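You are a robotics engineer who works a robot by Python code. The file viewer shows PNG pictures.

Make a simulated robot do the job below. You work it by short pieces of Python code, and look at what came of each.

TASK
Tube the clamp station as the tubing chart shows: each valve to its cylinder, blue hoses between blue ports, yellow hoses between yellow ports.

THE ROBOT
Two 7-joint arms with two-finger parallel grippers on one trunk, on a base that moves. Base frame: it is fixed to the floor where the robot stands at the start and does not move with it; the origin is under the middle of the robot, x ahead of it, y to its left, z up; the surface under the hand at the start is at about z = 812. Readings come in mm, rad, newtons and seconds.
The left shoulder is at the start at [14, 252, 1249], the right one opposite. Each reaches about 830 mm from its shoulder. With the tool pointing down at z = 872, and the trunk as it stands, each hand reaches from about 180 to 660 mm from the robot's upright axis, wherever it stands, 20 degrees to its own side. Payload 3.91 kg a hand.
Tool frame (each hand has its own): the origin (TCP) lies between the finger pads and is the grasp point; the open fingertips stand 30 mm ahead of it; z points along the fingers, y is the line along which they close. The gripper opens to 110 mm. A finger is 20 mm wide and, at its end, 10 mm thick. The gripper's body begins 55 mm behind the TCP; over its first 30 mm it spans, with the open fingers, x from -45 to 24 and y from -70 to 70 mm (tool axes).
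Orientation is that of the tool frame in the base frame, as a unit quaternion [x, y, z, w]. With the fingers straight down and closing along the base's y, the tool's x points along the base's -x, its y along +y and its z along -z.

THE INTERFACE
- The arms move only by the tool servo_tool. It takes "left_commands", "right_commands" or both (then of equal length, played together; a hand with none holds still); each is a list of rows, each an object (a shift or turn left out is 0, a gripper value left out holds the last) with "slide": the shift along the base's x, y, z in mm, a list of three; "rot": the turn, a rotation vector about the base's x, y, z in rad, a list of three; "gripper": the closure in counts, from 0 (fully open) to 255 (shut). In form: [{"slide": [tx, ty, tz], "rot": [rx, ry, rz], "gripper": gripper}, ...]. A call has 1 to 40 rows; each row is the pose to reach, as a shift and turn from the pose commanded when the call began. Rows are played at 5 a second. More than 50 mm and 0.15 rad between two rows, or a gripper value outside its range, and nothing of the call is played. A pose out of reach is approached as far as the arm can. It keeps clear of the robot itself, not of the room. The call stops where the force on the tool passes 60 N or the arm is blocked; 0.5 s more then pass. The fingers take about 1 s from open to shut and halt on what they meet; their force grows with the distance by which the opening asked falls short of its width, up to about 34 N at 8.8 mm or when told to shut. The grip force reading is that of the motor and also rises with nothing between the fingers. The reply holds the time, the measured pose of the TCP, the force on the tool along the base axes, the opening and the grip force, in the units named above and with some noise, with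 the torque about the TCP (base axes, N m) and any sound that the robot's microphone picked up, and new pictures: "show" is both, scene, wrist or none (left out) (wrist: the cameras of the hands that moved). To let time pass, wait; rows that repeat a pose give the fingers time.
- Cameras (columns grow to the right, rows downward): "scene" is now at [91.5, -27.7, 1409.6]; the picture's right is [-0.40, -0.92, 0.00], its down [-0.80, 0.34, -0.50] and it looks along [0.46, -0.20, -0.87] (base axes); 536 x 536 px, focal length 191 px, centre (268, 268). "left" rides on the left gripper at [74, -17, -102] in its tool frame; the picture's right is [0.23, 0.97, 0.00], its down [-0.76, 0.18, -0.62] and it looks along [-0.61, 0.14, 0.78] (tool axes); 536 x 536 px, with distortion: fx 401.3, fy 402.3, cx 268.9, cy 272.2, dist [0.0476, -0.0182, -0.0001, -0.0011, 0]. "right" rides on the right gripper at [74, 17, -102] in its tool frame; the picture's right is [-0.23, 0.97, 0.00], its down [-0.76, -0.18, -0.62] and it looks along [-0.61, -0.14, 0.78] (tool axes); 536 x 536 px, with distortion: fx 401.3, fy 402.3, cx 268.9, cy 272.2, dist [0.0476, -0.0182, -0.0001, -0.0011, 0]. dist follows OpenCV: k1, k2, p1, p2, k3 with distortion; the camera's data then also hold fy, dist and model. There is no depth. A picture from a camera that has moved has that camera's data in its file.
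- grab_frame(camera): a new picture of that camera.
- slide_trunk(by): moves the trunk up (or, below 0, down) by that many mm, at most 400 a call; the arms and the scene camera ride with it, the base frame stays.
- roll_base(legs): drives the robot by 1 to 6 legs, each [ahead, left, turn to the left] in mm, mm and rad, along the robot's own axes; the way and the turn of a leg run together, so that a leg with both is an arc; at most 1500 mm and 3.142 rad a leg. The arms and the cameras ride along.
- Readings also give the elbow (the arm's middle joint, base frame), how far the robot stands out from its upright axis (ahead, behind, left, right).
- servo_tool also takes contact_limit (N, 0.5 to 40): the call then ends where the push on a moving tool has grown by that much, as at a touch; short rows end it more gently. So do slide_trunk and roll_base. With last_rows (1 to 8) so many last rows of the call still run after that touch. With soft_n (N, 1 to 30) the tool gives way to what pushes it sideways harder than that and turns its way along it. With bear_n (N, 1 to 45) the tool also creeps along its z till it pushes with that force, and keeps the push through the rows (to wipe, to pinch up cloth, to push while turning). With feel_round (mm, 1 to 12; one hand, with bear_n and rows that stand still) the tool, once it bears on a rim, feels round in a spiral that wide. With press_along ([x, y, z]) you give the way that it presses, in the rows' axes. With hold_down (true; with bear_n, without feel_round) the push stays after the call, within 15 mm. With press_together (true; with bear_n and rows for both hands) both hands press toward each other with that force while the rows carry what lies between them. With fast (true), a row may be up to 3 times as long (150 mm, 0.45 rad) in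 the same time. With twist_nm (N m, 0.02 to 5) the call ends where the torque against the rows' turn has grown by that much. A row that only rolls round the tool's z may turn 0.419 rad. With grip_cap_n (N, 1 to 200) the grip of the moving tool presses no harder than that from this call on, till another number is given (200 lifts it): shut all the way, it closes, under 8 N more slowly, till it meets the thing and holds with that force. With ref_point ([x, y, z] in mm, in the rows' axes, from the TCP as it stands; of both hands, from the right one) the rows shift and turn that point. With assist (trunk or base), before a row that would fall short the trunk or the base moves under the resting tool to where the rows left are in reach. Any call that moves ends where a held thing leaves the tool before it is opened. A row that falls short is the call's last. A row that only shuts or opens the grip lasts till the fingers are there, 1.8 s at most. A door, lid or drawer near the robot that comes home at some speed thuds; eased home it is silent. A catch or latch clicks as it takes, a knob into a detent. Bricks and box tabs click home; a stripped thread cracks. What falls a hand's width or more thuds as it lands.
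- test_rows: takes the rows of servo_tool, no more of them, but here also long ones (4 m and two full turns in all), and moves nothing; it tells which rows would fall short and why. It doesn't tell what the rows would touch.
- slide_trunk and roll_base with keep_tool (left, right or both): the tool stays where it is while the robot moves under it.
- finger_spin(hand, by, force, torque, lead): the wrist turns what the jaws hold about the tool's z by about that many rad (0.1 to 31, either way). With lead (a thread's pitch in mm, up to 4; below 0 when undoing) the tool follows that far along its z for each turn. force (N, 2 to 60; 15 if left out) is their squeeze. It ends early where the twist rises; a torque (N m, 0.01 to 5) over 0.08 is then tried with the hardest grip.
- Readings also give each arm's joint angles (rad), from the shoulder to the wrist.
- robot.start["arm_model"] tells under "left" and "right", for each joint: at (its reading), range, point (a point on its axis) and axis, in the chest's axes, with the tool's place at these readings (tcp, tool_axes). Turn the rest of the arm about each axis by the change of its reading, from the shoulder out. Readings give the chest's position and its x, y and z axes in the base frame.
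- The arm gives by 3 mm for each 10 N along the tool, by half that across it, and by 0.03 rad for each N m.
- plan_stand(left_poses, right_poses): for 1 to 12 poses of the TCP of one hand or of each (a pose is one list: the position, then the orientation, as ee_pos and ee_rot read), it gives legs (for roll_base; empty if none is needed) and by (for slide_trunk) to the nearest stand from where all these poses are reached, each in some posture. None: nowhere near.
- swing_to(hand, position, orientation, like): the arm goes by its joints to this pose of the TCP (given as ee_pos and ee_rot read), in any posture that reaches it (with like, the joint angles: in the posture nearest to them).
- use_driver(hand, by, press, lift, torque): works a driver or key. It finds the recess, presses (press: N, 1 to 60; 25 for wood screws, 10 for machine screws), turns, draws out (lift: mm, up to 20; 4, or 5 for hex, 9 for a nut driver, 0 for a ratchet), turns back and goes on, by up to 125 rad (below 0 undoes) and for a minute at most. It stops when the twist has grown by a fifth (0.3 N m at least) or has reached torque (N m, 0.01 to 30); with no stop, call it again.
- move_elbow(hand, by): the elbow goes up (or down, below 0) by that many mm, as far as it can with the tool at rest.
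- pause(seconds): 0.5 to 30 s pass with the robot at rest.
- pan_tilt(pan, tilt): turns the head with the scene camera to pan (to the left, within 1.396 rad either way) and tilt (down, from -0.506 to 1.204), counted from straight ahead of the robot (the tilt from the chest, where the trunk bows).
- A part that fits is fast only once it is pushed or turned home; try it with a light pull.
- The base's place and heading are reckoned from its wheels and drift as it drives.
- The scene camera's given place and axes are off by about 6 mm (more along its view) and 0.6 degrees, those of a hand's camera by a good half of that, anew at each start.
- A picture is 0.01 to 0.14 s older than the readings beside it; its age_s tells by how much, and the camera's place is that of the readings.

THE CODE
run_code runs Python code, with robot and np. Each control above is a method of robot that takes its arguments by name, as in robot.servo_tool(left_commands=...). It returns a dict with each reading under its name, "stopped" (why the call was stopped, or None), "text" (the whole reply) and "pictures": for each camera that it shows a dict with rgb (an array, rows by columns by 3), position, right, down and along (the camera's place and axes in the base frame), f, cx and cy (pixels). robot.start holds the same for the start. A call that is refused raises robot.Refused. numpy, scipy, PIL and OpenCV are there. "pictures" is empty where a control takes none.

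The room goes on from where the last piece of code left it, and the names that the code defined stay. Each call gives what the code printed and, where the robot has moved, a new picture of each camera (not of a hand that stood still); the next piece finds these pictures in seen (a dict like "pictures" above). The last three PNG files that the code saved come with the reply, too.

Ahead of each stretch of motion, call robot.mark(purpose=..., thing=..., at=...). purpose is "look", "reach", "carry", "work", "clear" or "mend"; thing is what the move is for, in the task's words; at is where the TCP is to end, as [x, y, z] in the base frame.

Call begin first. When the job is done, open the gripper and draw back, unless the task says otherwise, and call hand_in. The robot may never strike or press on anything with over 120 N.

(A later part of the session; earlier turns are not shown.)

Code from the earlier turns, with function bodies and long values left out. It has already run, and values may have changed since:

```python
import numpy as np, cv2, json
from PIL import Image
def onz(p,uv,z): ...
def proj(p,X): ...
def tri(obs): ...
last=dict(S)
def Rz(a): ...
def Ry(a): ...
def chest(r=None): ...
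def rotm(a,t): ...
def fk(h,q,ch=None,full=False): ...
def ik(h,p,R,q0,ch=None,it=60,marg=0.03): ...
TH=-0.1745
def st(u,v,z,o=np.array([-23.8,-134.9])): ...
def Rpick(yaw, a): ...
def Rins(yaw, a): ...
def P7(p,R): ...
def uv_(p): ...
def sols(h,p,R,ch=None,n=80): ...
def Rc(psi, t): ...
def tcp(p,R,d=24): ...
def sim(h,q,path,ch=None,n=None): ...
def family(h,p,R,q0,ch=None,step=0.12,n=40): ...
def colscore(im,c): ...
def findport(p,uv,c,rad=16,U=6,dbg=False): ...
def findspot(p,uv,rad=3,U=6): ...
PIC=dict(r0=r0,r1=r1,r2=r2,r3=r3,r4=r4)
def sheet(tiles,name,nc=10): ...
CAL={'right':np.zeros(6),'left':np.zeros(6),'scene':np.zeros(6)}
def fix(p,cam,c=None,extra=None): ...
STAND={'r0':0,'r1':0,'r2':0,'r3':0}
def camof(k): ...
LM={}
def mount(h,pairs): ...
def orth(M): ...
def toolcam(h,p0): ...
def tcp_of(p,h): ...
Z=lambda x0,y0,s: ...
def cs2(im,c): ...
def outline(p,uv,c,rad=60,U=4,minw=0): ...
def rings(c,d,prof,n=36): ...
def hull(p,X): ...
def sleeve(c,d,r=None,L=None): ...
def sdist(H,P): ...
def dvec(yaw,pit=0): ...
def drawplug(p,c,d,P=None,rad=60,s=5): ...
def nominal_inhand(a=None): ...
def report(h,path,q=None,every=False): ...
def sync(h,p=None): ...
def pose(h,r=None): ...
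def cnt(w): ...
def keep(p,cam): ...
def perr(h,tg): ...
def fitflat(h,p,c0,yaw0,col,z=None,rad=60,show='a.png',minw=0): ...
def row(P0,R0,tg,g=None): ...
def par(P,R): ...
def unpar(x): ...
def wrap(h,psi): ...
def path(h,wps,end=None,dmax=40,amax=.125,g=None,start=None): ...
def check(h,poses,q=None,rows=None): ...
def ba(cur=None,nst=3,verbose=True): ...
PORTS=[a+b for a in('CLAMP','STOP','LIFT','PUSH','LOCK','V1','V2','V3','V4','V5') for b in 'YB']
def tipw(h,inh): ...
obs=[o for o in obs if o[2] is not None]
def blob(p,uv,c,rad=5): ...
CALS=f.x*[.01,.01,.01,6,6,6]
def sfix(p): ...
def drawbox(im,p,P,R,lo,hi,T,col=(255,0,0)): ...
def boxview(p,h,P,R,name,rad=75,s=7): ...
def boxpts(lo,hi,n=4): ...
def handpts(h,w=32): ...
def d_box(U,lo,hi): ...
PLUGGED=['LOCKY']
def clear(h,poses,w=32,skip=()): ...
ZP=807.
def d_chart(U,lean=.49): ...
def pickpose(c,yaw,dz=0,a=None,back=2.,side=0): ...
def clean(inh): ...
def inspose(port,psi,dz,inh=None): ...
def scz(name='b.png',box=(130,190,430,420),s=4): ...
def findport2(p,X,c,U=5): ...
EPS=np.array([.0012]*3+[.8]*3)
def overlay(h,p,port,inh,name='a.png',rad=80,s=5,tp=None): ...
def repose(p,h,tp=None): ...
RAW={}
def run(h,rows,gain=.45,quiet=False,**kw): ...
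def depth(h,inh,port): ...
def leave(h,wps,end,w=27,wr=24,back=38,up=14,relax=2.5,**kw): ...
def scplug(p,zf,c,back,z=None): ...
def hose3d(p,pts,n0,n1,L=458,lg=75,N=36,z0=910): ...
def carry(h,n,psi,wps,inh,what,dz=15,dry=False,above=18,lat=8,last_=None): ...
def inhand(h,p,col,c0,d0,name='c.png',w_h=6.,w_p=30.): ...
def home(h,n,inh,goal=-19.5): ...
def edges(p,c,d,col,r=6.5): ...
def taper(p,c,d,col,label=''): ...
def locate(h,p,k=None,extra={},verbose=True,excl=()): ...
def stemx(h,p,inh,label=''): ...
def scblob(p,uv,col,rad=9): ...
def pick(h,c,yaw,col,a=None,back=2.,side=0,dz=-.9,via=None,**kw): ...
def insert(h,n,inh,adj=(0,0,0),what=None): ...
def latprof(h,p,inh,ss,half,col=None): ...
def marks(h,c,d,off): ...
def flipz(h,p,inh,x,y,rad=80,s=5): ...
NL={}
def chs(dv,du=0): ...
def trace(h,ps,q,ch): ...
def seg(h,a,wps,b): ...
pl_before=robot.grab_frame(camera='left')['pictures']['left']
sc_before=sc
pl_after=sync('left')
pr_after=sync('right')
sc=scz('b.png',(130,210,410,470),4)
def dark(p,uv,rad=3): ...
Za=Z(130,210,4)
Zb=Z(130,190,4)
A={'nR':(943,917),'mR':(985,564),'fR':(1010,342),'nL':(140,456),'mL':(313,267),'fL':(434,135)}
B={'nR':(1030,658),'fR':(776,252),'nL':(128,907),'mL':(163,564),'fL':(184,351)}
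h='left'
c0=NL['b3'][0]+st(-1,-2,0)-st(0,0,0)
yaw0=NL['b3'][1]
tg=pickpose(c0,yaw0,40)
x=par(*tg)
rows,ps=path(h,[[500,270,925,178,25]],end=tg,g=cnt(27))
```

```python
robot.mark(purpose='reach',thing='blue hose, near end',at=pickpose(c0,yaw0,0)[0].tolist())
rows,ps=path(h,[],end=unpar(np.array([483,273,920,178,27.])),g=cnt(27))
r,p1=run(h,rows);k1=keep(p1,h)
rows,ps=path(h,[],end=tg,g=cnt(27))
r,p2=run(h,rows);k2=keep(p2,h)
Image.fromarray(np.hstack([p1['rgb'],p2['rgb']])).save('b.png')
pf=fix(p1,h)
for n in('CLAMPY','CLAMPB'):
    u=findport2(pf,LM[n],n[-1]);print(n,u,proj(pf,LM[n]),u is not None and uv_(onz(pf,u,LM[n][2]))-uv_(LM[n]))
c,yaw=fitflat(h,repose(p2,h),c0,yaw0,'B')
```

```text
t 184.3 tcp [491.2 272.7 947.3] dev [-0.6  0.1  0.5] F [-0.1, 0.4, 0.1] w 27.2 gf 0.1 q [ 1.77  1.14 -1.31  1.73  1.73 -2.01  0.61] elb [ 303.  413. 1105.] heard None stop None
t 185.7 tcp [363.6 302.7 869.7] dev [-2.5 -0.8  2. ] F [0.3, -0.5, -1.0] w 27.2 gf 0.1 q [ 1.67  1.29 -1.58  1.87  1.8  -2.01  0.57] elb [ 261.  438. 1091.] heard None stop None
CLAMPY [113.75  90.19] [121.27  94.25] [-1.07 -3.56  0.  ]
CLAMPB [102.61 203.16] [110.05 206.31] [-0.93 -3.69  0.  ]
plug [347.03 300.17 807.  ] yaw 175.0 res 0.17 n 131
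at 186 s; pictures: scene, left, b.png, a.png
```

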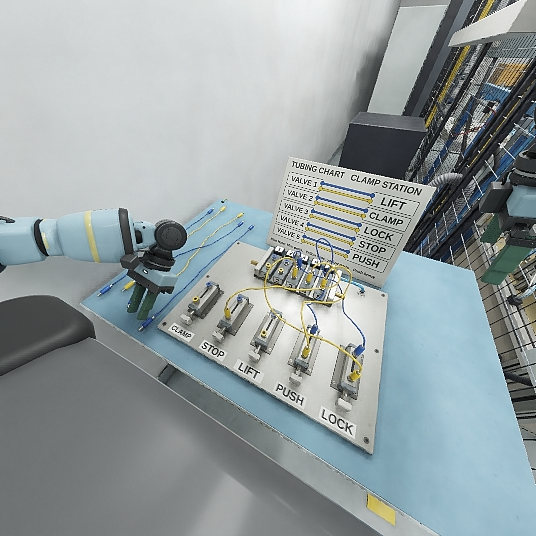

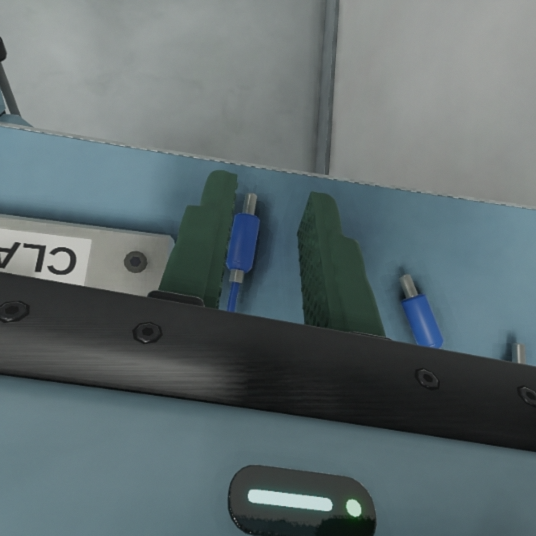

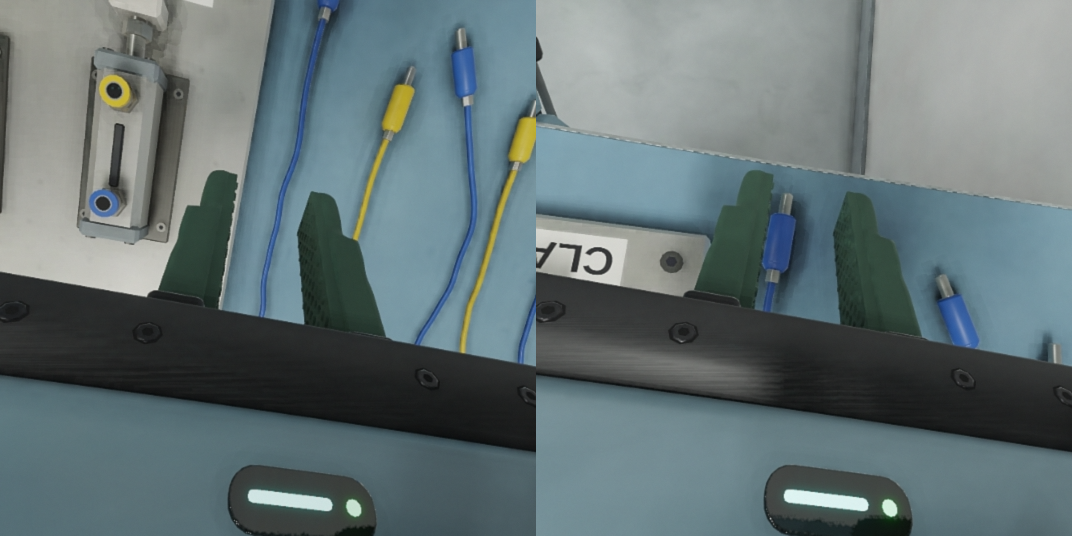

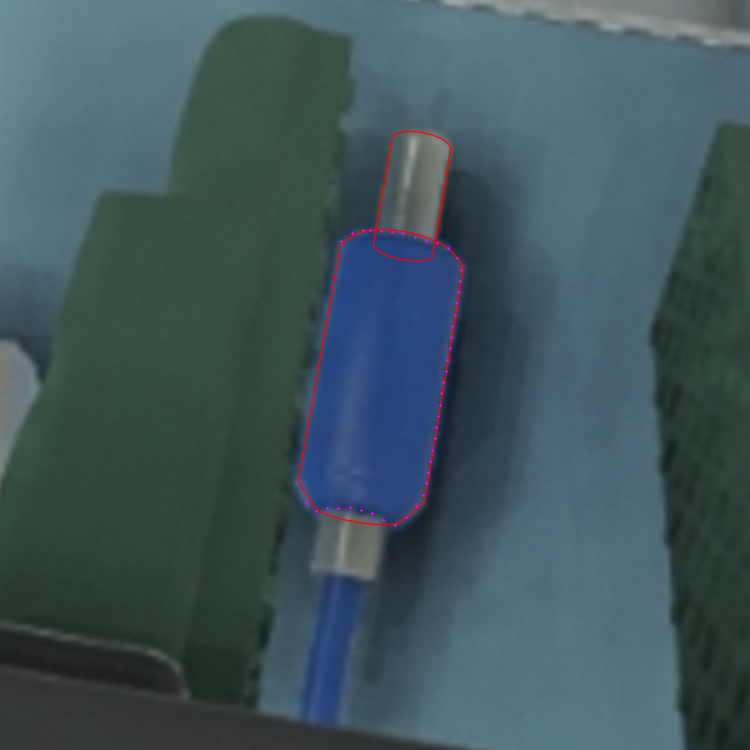

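```python
pf=fix(p1,h)
for n in('CLAMPY','CLAMPB'): obs.append((k1,n,findport2(pf,LM[n],n[-1])))
Bs=ba()
p2b=robot.grab_frame(camera=h)['pictures'][h]
print(uv_(tcp_of(p2b,h)[0]),uv_(pose(h)[0]),uv_(RAW[h][0]))
c,yaw=fitflat(h,repose(p2b,h),c,yaw,'B')
tg=pickpose(c,yaw,-.9);rows,ps=path(h,[par(*tg)+[0,0,9,0,0]],end=tg,dmax=18,amax=.07);check(h,ps,rows=rows);clear(h,ps,27)
```

```text
right [ 0.06 -0.54  5.67  1.14  3.37  3.9 ] sd [0.99 1.28 0.99 0.24 0.44 0.49]
left [-0.48  3.46 -7.1  -0.57  3.74 -7.65] sd [4.76 5.1  2.34 0.93 0.87 0.67]
scene [ 0. -0.  0.  0.  0.  0.] sd [10. 10. 10.  7.  7. 10.]
base [[0.09, 1.52, 0.88], [0.68, -0.07, -1.09], [0.0, -0.0, 0.0]] finger [ 9.7  55.89 29.58] grid [ 408.06 -211.95   -7.74  189.58   41.83   41.84   53.88   99.78   -0.06] [1.33 1.89 3.99 0.35 0.17 0.12 0.16 0.17 0.21]
l26 2 0.05/0.08; r0 11 0.07/0.19; r1 18 0.08/0.18; r11 1 0.02/0.02; r12 1 0.02/0.02; r14 10 0.19/0.48; r15 1 0.05/0.06; r17 6 0.10/0.25; r18 6 0.13/0.28; r19 3 0.07/0.10; r2 3 0.22/0.43; r20 5 0.07/0.16; r21 3 0.17/0.38; r22 4 0.04/0.06; r23 1 0.01/0.02; r24 1 0.00/0.00; r3 14 0.09/0.34; r4 8 0.22/0.80; right 4 0.25/0.48; left 4 0.21/0.40
E {'r21': [-0.1, -1.2, 0.4], 'r22': [0.9, -0.9, -0.6], 'r23': [-0.5, -0.4, -0.2], 'r24': [-0.1, -0.0, -0.0], 'r3': [0.1, 0.5, 0.3], 'r4': [-0.6, -0.4, 0.2]}
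{'LOCKY': [437.1, -200.5, 864.4], 'LOCKB': [491.0, -200.9, 864.4], 'CLAMPY': [440.2, 198.7, 864.4], 'V1Y': [628.9, 81.2, 868.3], 'V3Y': [628.2, -2.4, 868.3], 'V3B': [670.1, -2.7, 868.2], 'V5B': [669.5, -86.5, 868.3], 'sPn': [358.8, -255.5, 813.8]}
[363.58 302.74 869.68] [364.85 303.39 868.56] [363.58 302.74 869.68]
plug [347.13 300.24 807.  ] yaw 174.9 res 0.14 n 130
check n 4 q [ 1.61  1.23 -1.62  1.81  1.75 -1.93  0.54] elb widest [ 259.  434. 1088.] minz 1076 marg j6 0.01 err 0.0 wrist umax 511 dq 0.03 every row is in reach
clear {'fing-plate': 1, 'motor-plate': 15, 'body-cyl4': 19, 'body-CLAMPY': 26, 'motor-table': 26, 'body-plate': 32}
at 186 s; pictures: scene, a.png
```

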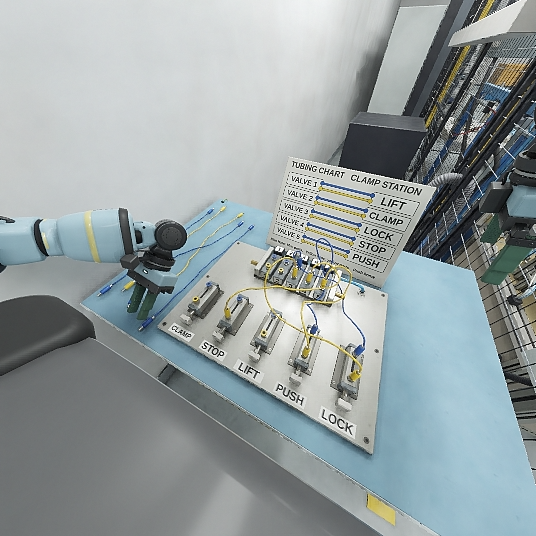

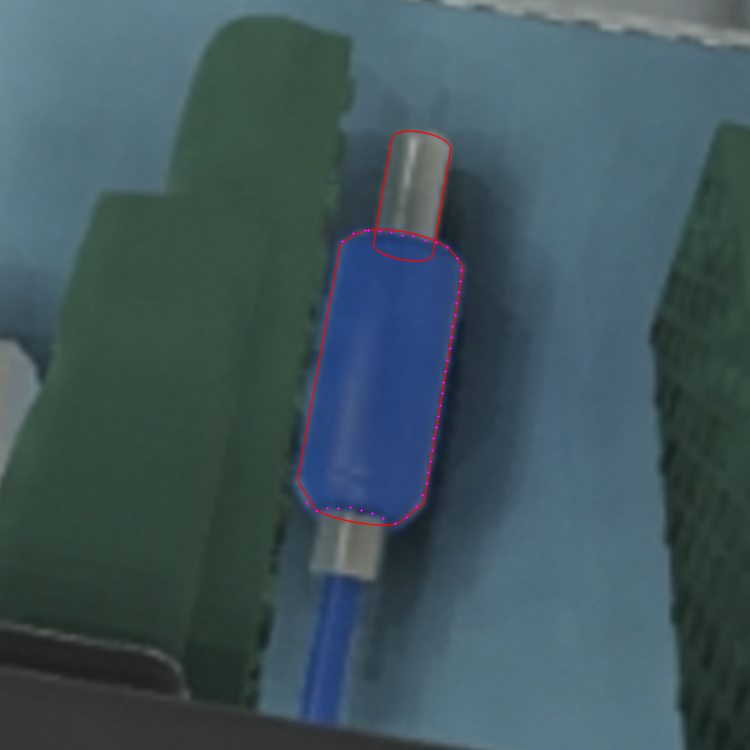

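```python
tg=pickpose(c,yaw,9);rows,ps=path(h,[],end=tg,dmax=18,amax=.07,g=cnt(23))
r,p=run(h,rows)
c_,yaw_=fitflat(h,repose(p,h),c,yaw,'B',show=None,z=0.01)
c,yaw=fitflat(h,repose(p,h),c,yaw,'B')
```

```text
t 186.7 tcp [367.6 299.1 836.9] dev [2.  0.1 0.2] F [0.5, -0.4, -0.2] w 22.7 gf 0.0 q [ 1.61  1.24 -1.6   1.82  1.76 -1.96  0.55] elb [ 269.  432. 1078.] heard None stop None
plug [347.78 299.69 806.7 ] yaw 174.7 res 0.29 n 231
plug [347.9  299.65 807.  ] yaw 174.7 res 0.27 n 231
at 187 s; pictures: scene, left, a.png
```

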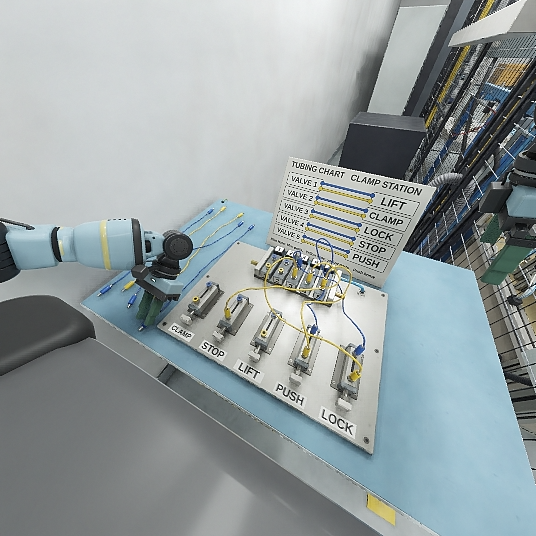

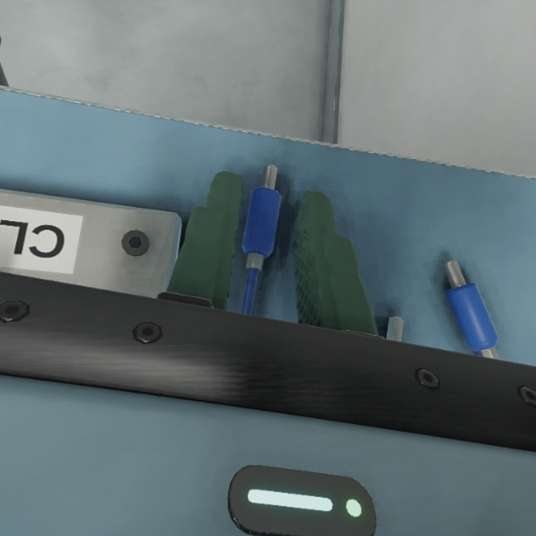

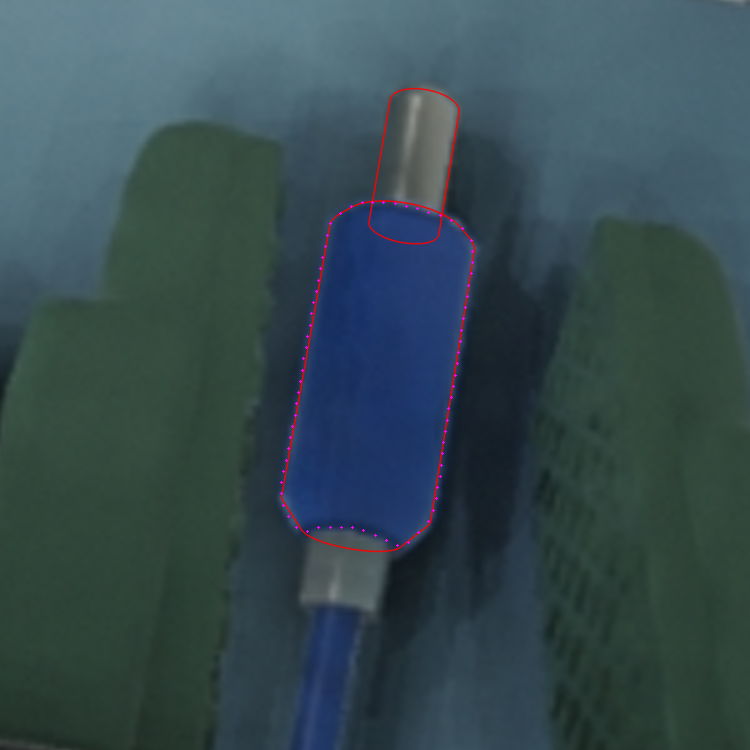

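```python
INH,p=pick(h,c,yaw,'B',via=[])
x=par(*pose(h));print(x)
wps=[x+[12,-2,48,-4,-14],[440,225,925,135,-8]]
carry(h,'STOPB',95,wps,INH,'blue hose to STOP',last_=[(0,28,14)],dry=True)
```

```text
t 187.4 tcp [364.4 298.5 826.7] dev [-1.8  0.9 -0.1] F [0.1, 0.5, 0.6] w 11.4 gf 33.8 q [ 1.6   1.24 -1.6   1.82  1.74 -1.93  0.53] elb [ 269.  429. 1075.] heard None stop None
   corner z 799.7 read 799.6 height 6.4
inhand [-4.2   0.   26.95] [0.65 0.   0.76] dx -0.6 res 0.59 n 52
[347.08 299.87 805.41 174.67  49.83]
check n 20 q [ 1.72  1.32 -1.44  2.12  1.94 -0.95 -0.87] elb widest [ 174.  458. 1134.] minz 1084 marg j6 0.08 err 0.0 wrist umax 503 dq 0.16 every row is in reach
clear {'fing-cyl3': 17, 'fing-STOPY': 21, 'fing-plate': 29, 'body-CLAMPY': 42, 'body-cyl4': 48, 'fing-CLAMPB': 48}
at 187 s; pictures: scene, left, c.png
```

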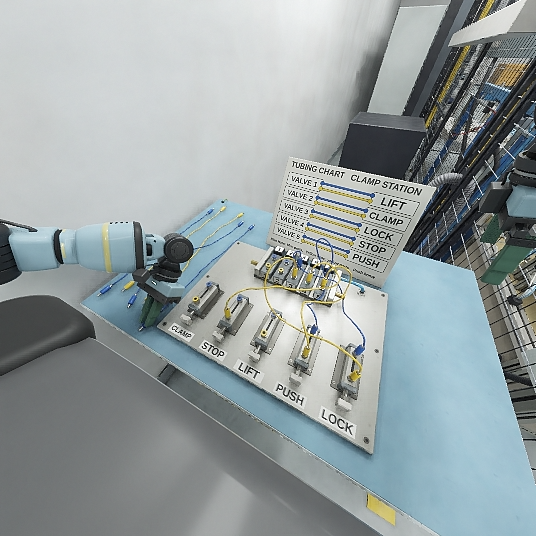

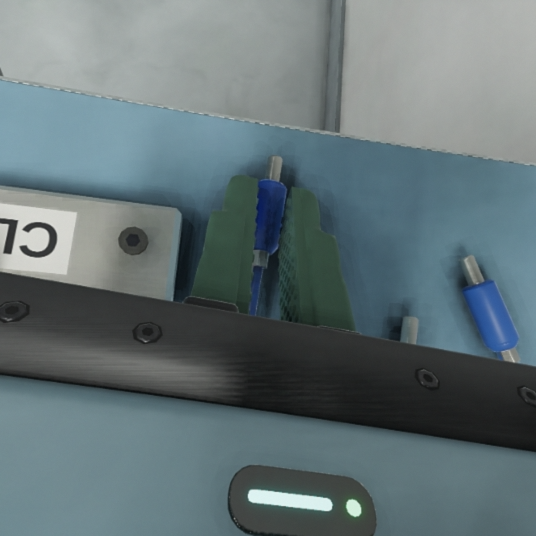

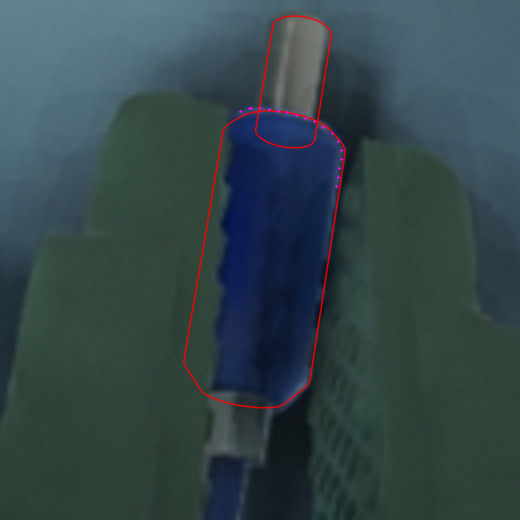

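```python
p=carry(h,'STOPB',95,wps,INH,'blue hose to STOP',last_=[(0,28,14)]);print(last['stands out'])
```

```text
check n 20 q [ 1.72  1.32 -1.44  2.12  1.94 -0.95 -0.87] elb widest [ 174.  458. 1134.] minz 1084 marg j6 0.08 err 0.0 wrist umax 503 dq 0.16 every row is in reach
clear {'fing-cyl3': 17, 'fing-STOPY': 21, 'fing-plate': 29, 'body-CLAMPY': 42, 'body-cyl4': 48, 'fing-CLAMPB': 48}
t 191.9 tcp [492.9 118.2 922.3] dev [ 1.2 -0.9  0.2] F [0.7, 0.7, 0.2] w 11.4 gf 33.9 q [ 1.78  1.33 -1.5   2.13  1.94 -0.93 -0.87] elb [ 250.  443. 1105.] heard None stop None
seen {'STOPB': 0.3, 'LIFTY': 0.4, 'V1Y': 0.0, 'V2Y': 0.2, 'V2B': 0.3} shift [ 0.8   1.53 -0.65]
tip-port [ 1.37  1.13 14.43] axis [ 0. -0. -1.]
[653.0, 292.0, 637.0, 433.0]
at 192 s; pictures: scene, left, a.png
```

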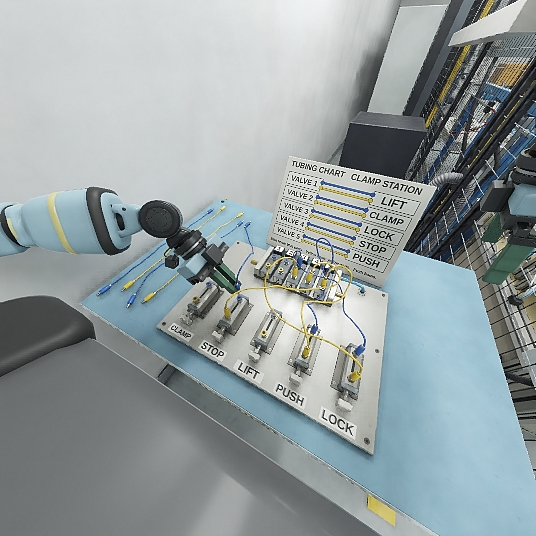

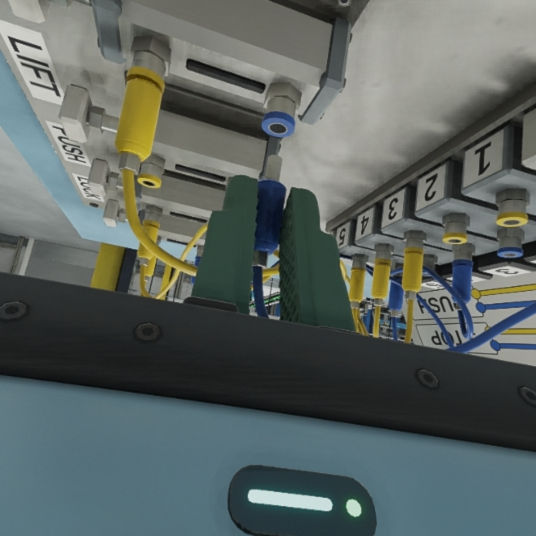

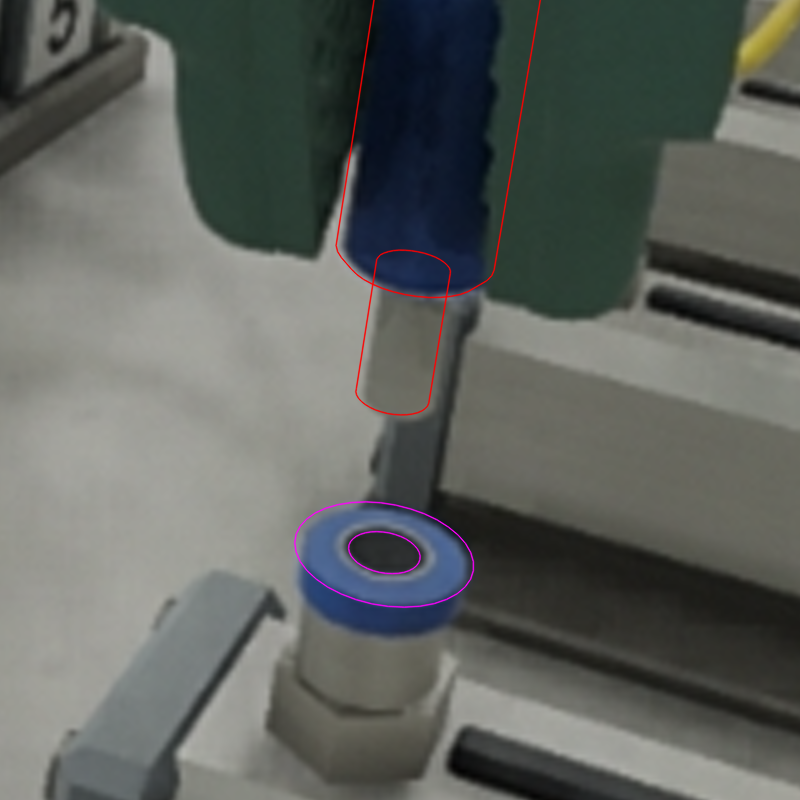

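```python
ok,p=insert(h,'STOPB',INH,adj=st(.3,0,0)-st(0,0,0),what='push blue hose home into STOP')
overlay(h,p,LM['STOPB'],INH,tp=RAW[h]);sc=scz('b.png',(130,180,330,380),5)
```

```text
t 193.6 tcp [492.1 117.  902. ] dev [-0.  -1.9  1.3] F [1.0, -0.7, 3.7] w 11.4 gf 34.3 q [ 1.74  1.32 -1.51  2.12  1.92 -0.89 -0.91] elb [ 253.  439. 1102.] heard None stop None
   depth [ 0.6  -2.18 -5.08]
t 194.9 tcp [491.1 117.4 895.4] dev [-1.  -1.4  7.7] F [-1.9, 1.0, 18.5] w 11.4 gf 33.5 q [ 1.72  1.32 -1.51  2.1   1.93 -0.87 -0.94] elb [ 252.  438. 1096.] heard snap stop None
   depth [ -0.42  -2.15 -11.43]
t 195.5 tcp [491.6 116.5 895.6] dev [-0.7 -2.3 -3.6] F [0.7, -0.9, -7.6] w 11.4 gf 34.2 q [ 1.72  1.31 -1.51  2.11  1.91 -0.89 -0.91] elb [ 254.  440. 1098.] heard None stop None
   depth [ -0.36  -2.28 -11.61]
tip-port [ -0.36  -2.28 -11.61] axis [ 0.  0. -1.]
at 196 s; pictures: scene, left, a.png, b.png
```

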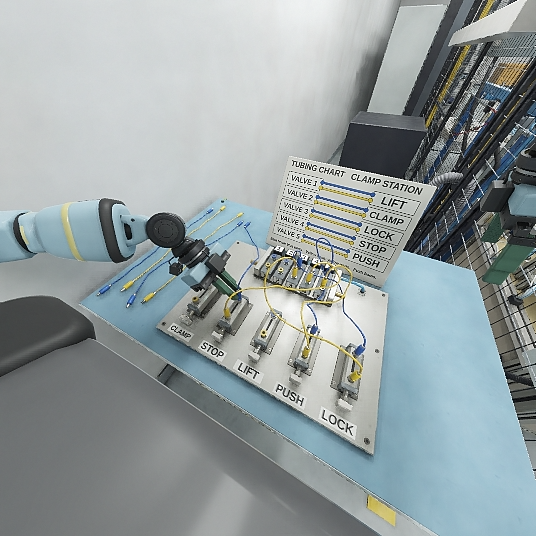

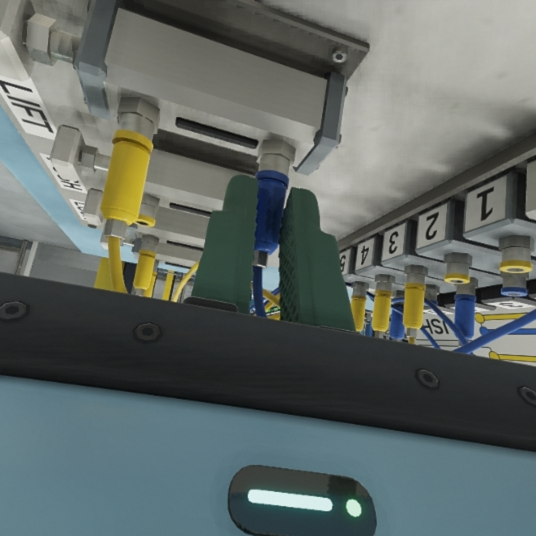

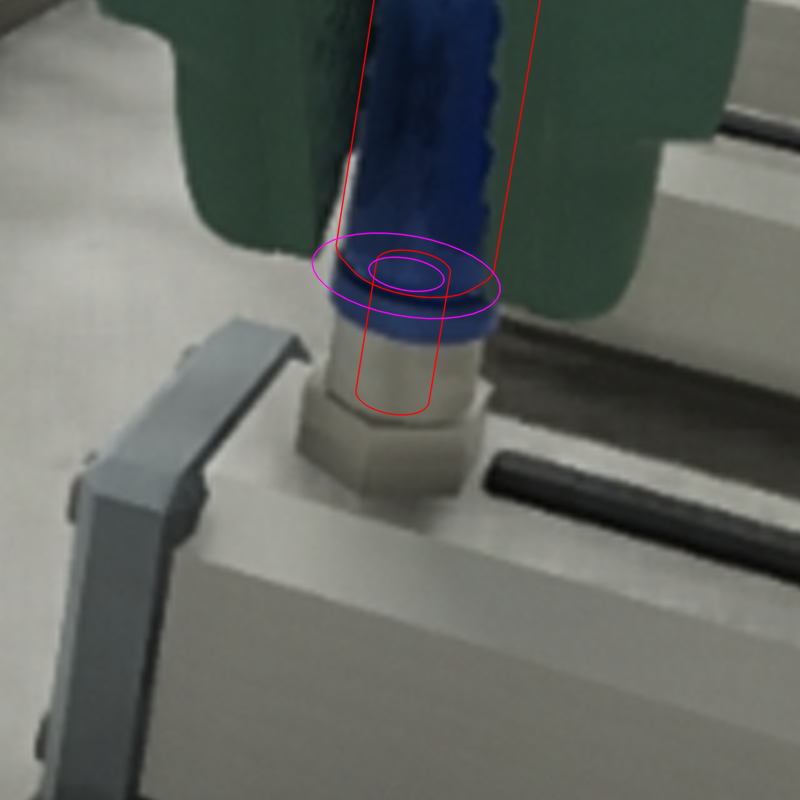

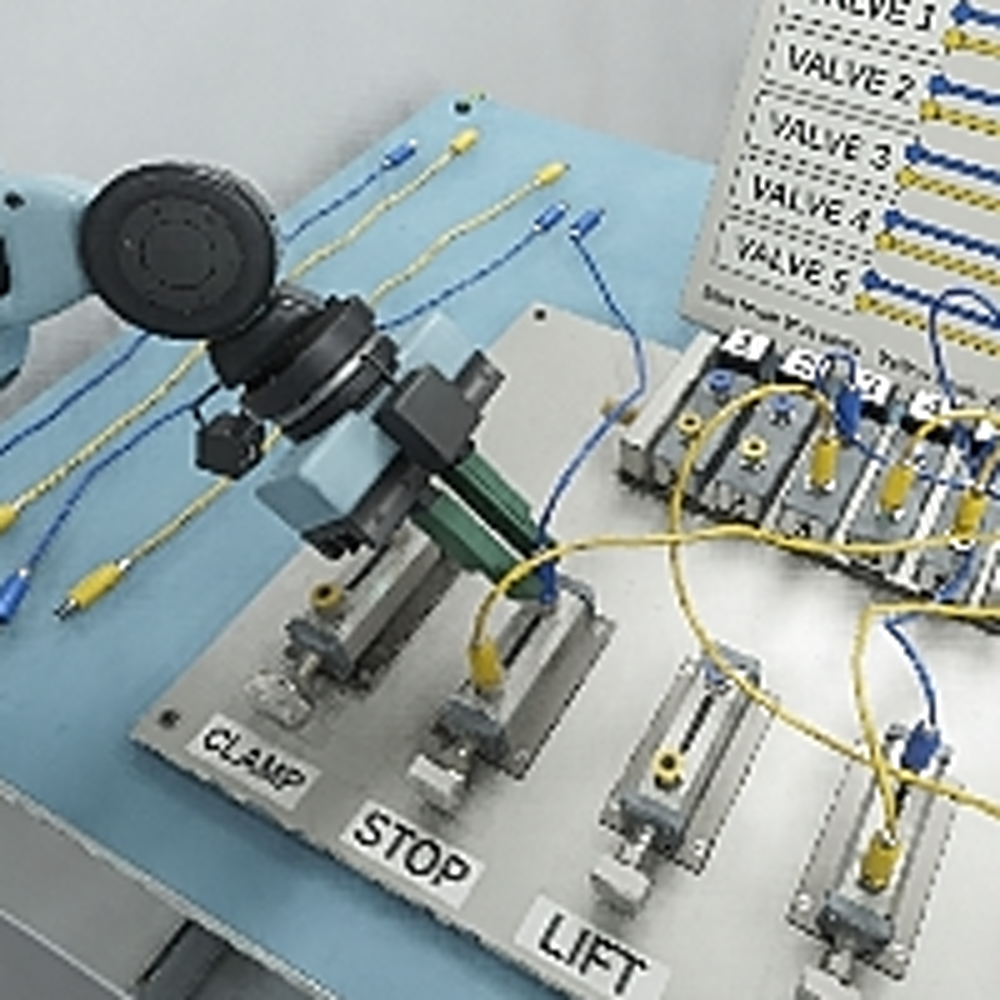

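```python
Bs=ba()
Zf=Z(130,180,5)
c0,yaw0=scplug(sc,Zf,(590,221),(573,236))
cb2,yb2=scplug(sc,Zf,(551,217),(500,257))
print(uv_(onz(sfix(sc),Zf(539,314),813)))
sc=scz('b.png',(200,190,290,260),12)
```

```text
right [ 0.   -0.52  5.55  1.13  3.43  3.7 ] sd [0.97 1.26 0.96 0.23 0.43 0.46]
left [ 1.42 -0.8  -8.73  0.21  4.07 -7.79] sd [3.35 3.61 2.01 0.66 0.7  0.58]
scene [-0. -0.  0. -0.  0. -0.] sd [10. 10. 10.  7.  7. 10.]
base [[0.49, 3.73, 0.35], [1.04, 2.06, -1.69], [-0.0, 0.0, 0.0]] finger [ 9.71 55.94 29.55] grid [ 407.68 -214.1    -7.09  189.67   41.88   41.87   53.92   99.85   -0.08] [0.8  0.87 3.08 0.35 0.16 0.11 0.16 0.17 0.19]
l26 2 0.04/0.06; l28 4 0.09/0.14; r0 11 0.07/0.20; r1 18 0.08/0.19; r11 1 0.01/0.02; r12 1 0.02/0.02; r14 10 0.20/0.51; r15 1 0.05/0.07; r17 6 0.10/0.26; r18 6 0.13/0.28; r19 3 0.06/0.09; r2 3 0.22/0.42; r20 5 0.07/0.13; r21 3 0.17/0.38; r22 4 0.04/0.05; r23 1 0.01/0.01; r24 1 0.00/0.00; r3 14 0.08/0.33; r4 8 0.23/0.84; right 4 0.27/0.46; left 4 0.21/0.40
E {'r21': [-0.1, -1.0, 0.4], 'r22': [0.9, -0.7, -0.5], 'r23': [-0.4, -0.2, -0.1], 'r24': [-0.1, 0.1, 0.0], 'r3': [0.1, 0.5, 0.2], 'r4': [-0.7, -0.4, 0.2]}
{'LOCKY': [437.3, -202.8, 864.6], 'LOCKB': [491.2, -203.2, 864.6], 'CLAMPY': [440.1, 196.6, 864.6], 'V1Y': [628.9, 79.2, 868.5], 'V3Y': [628.3, -4.5, 868.4], 'V3B': [670.2, -4.8, 868.4], 'V5B': [669.7, -88.6, 868.4], 'sPn': [358.9, -257.8, 814.0]}
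scene plug [851.37 279.66 807.  ] yaw -10
scene plug [841.5  311.97 807.  ] yaw -9
[725.68 251.46 813.  ]
at 196 s; pictures: b.png
```

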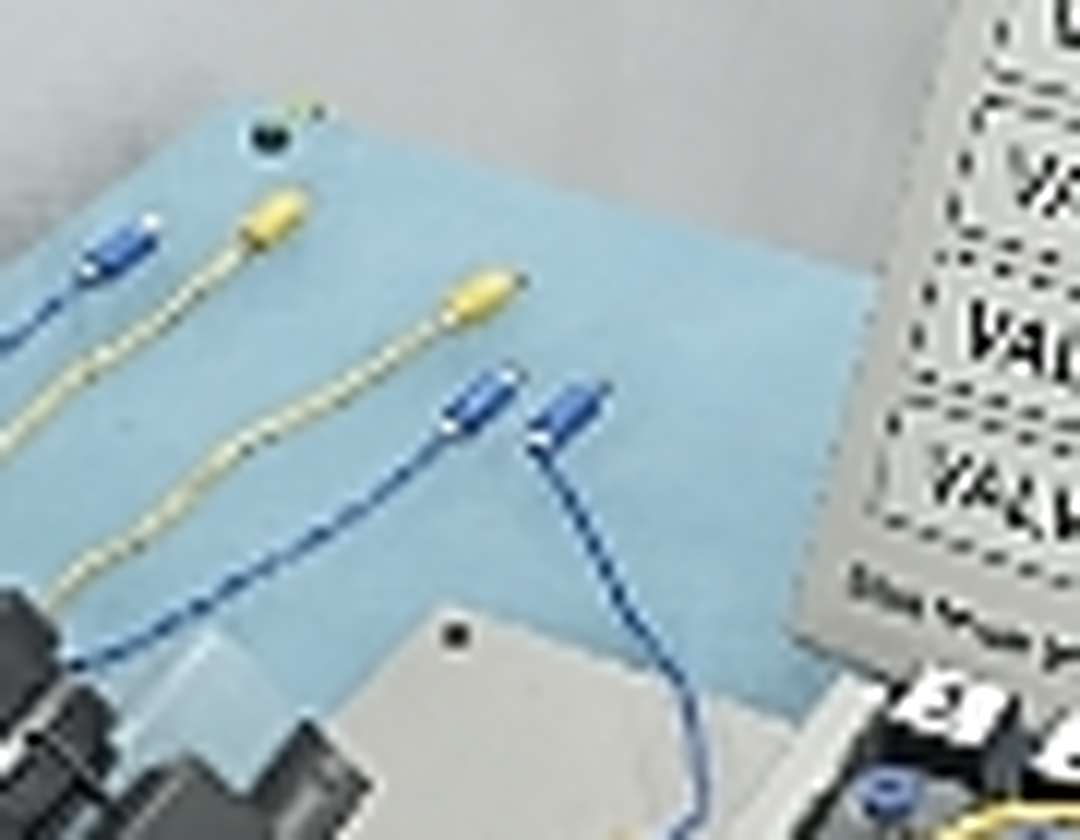

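```python
c0=c0+st(-2,0,0)-st(0,0,0);yaw0=TH+np.radians(-6)
tg=pickpose(c0,yaw0,32);x=par(*tg)
rows,ps=leave(h,[[560,235,935,70,-18],[720,290,915,20,25]],tg,w=24,wr=24,relax=3.5)
q=check(h,ps,rows=rows);clear(h,ps[1:],24)
t2=pickpose(c0,yaw0,-1);check(h,[t2],q=q);clear(h,[t2],24)
print(robot.test_rows(left_commands=[row(*pose(h),t2)])['text'])
```

```text
check n 22 q [ 1.74  0.78 -1.51  1.01  1.25 -0.47 -2.86] elb widest [ 220.  449. 1114.] minz 1059 marg j7 0.14 err 0.0 wrist umax 686 dq 0.19 every row is in reach
clear {'fing-CLAMPB': 33, 'fing-CLAMPY': 41, 'fing-STOPB': 42, 'fing-cyl4': 43, 'fing-STOPY': 46, 'motor-plate': 53}
check n 1 q [ 1.69  0.74 -1.52  0.93  1.28 -0.4  -2.9 ] elb widest [ 394.  326. 1043.] minz 1043 marg j7 0.10 err 0.0 wrist umax 686 dq 0.00 
clear {'motor-table': 26, 'motor-plate': 27, 'body-table': 43, 'body-plate': 45, 'wrist-plate': 59, 'fing-plate': 62}
every row is in reach
at 196 s; pictures: scene
```

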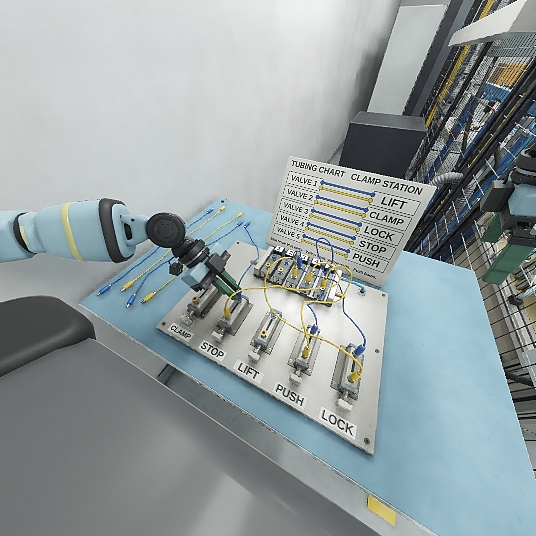

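```python
robot.mark(purpose='reach',thing='blue hose, far end',at=t2[0].tolist())
r,p=run(h,rows)
c,yaw=fitflat(h,repose(p,h),c0,yaw0,'B',rad=45)
```

```text
t 200.7 tcp [831.7 279.  859.8] dev [ 0.3 -2.7  0.1] F [0.6, 0.2, -0.5] w 24.4 gf 0.0 q [ 1.72  0.77 -1.5   0.99  1.24 -0.46 -2.86] elb [ 390.  333. 1059.] heard None stop None
plug [844.74 281.88 807.  ] yaw -4.3 res 0.16 n 136
at 201 s; pictures: scene, left, a.png
```

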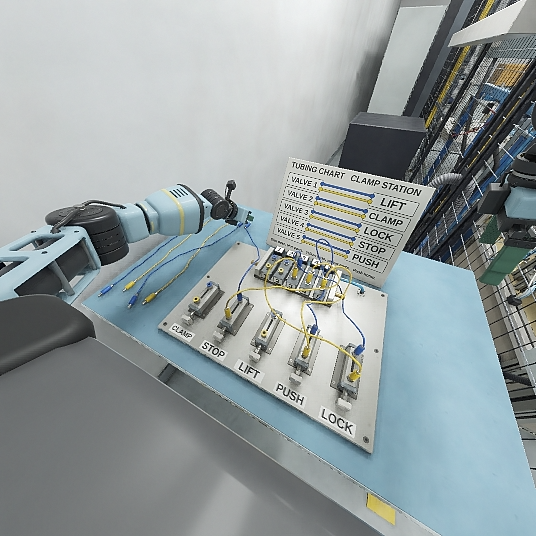

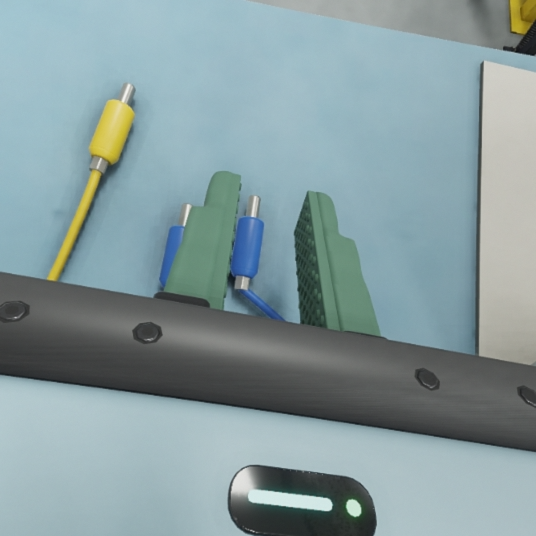

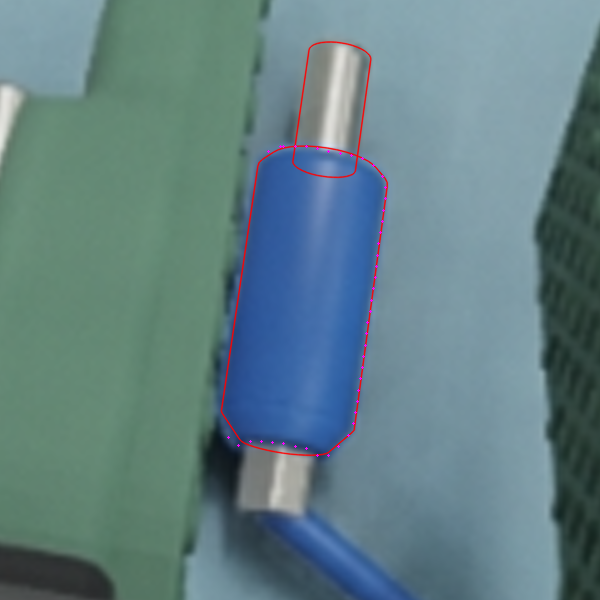

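```python
pf=fix(repose(p,h),h);print('nb tip',uv_(onz(pf,np.array([188,205.]),ZP)),'y2',uv_(onz(pf,np.array([112,130.]),ZP)))
robot.mark(purpose='reach',thing='blue hose, far end',at=pickpose(c,yaw,-.9)[0].tolist())
INH,p=pick(h,c,yaw,'B',side=-.8)
for ps_ in(95,110,120,135):
    print(ps_,end=' ');clear(h,[inspose(LM['V4B'],ps_,-11,INH)],13,skip=('V4B',))
sc=scz('b.png',(230,210,370,330),8)
```

```text
nb tip [862.09 310.75 807.  ] y2 [893.88 347.73 807.  ]
t 202.1 tcp [826.3 283.7 827.4] dev [0.3 1.2 0.7] F [0.1, -0.2, 0.6] w 11.4 gf 34.1 q [ 1.67  0.75 -1.5   0.96  1.19 -0.41 -2.8 ] elb [ 391.  330. 1045.] heard None stop None
   corner z 800.1 read 800.5 height 6.4
inhand [-3.12  0.   28.24] [0.64 0.   0.77] dx 1.1 res 0.22 n 60
95 clear {'fing-V3B': 8, 'fing-V4Y': 10, 'fing-V3Y': 11, 'fing-solen': 12, 'fing-valves': 15, 'fing-V5B': 26}
110 clear {'fing-V4Y': 6, 'fing-V3B': 6, 'fing-V3Y': 8, 'fing-valves': 15, 'fing-solen': 15, 'fing-V5B': 22}
120 clear {'fing-V4Y': 3, 'fing-V3B': 3, 'fing-V3Y': 9, 'fing-valves': 15, 'fing-solen': 17, 'fing-V5B': 19}
135 clear {'fing-V3B': 2, 'fing-V4Y': 2, 'fing-V3Y': 11, 'fing-valves': 15, 'fing-V5B': 17, 'fing-solen': 21}
at 202 s; pictures: scene, left, c.png, b.png
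```

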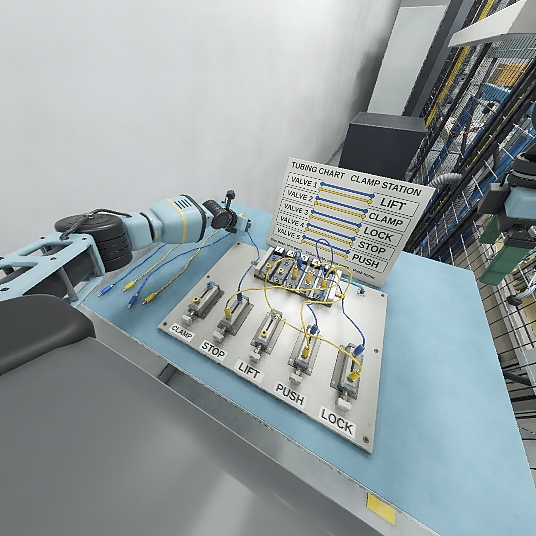

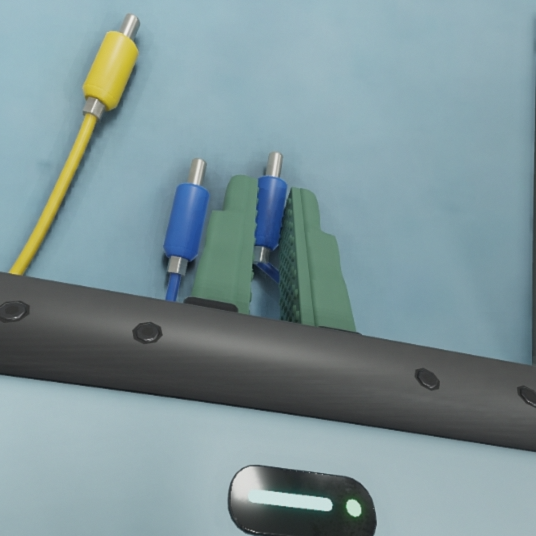

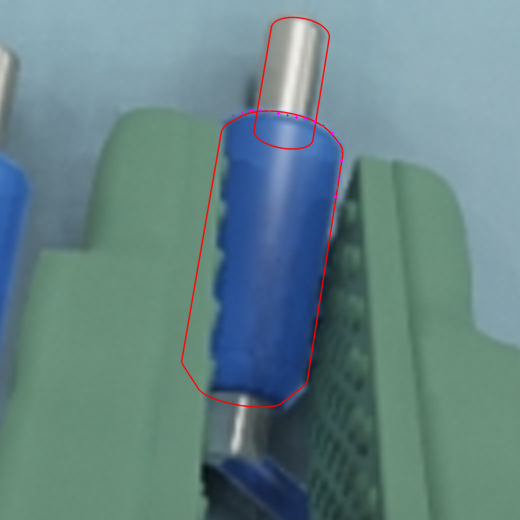

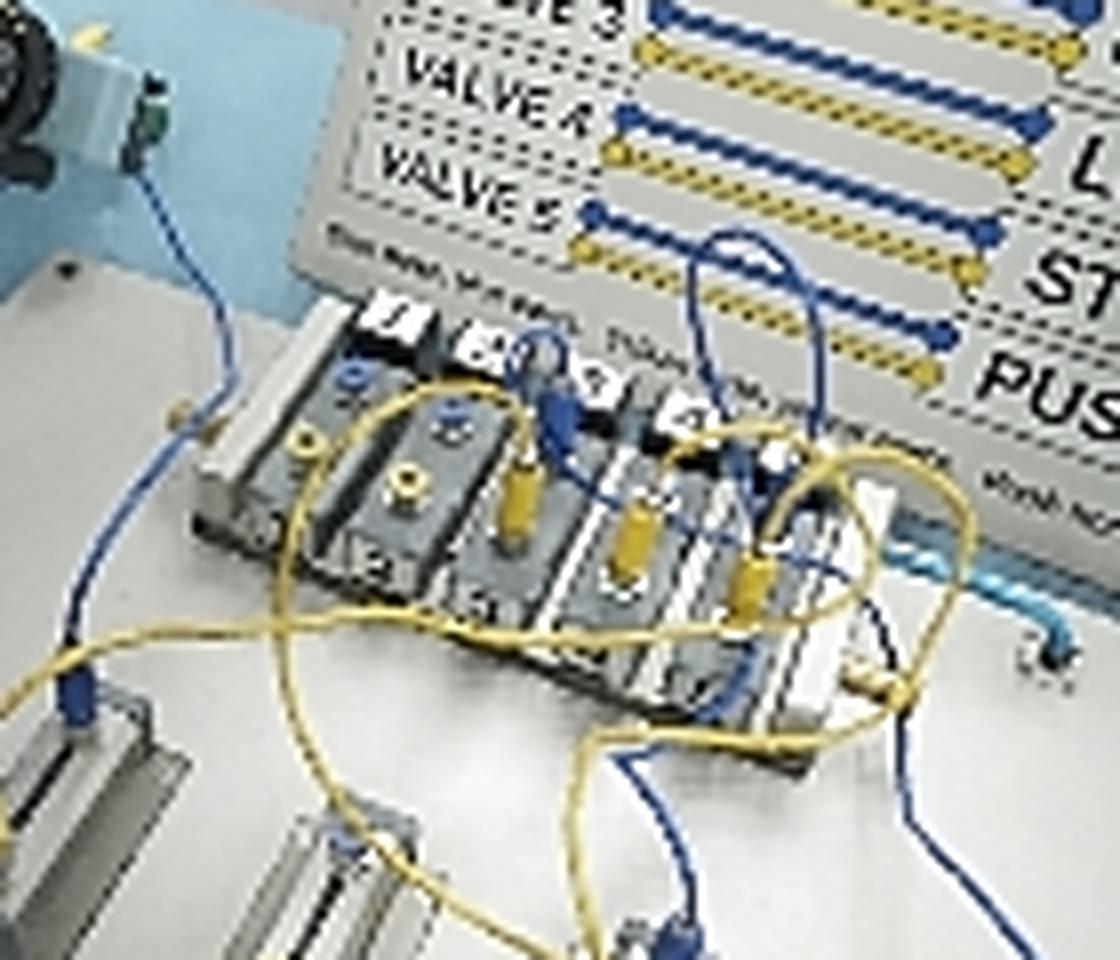

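```python
x=par(*pose(h))
wps=[x+[-14,-2,45,2,-8],[745,215,945,45,5],[680,80,990,90,-32]]
carry(h,'V4B',100,wps,INH,'blue hose to VALVE 4',last_=[(0,22,68),(0,4,28)],dry=True)
```

```text
check n 24 q [ 1.72  0.64 -1.28  1.51  1.72 -1.07 -0.66] elb widest [ 391.  340. 1081.] minz 1058 marg j7 0.22 err 0.1 wrist umax 739 dq 0.20 every row is in reach
clear {'fing-V4Y': 8, 'fing-V3B': 8, 'fing-V3Y': 9, 'fing-solen': 13, 'fing-valves': 15, 'fing-V5B': 24}
at 202 s; pictures: scene
```

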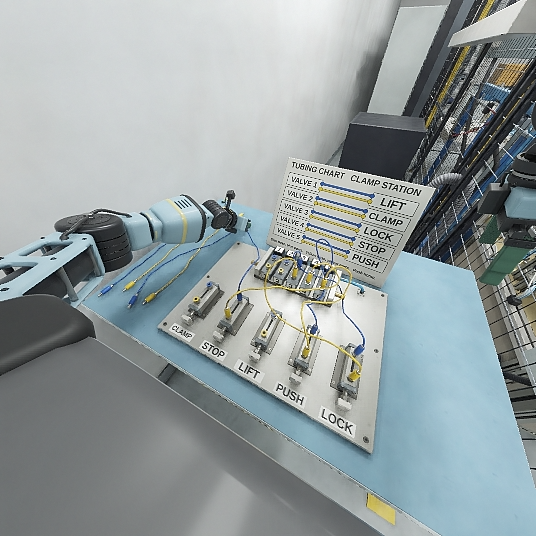

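```python
p=carry(h,'V4B',100,wps,INH,'blue hose to VALVE 4',last_=[(0,22,68),(0,4,28)])
```

```text
check n 24 q [ 1.72  0.64 -1.28  1.51  1.72 -1.07 -0.66] elb widest [ 391.  340. 1081.] minz 1058 marg j7 0.22 err 0.1 wrist umax 739 dq 0.20 every row is in reach
clear {'fing-V4Y': 8, 'fing-V3B': 8, 'fing-V3Y': 9, 'fing-solen': 13, 'fing-valves': 15, 'fing-V5B': 24}
t 207.3 tcp [667.9 -27.1 927.7] dev [ 1.4 -0.9 -0.3] F [-0.6, 0.0, -0.4] w 11.3 gf 33.6 q [ 1.75  0.64 -1.32  1.5   1.75 -1.05 -0.67] elb [ 415.  300. 1064.] heard None stop None
no ports seen
no ports seen
tip-port [ 0.6  -0.43 14.85] axis [-0. -0. -1.]
at 207 s; pictures: scene, left, a.png
```

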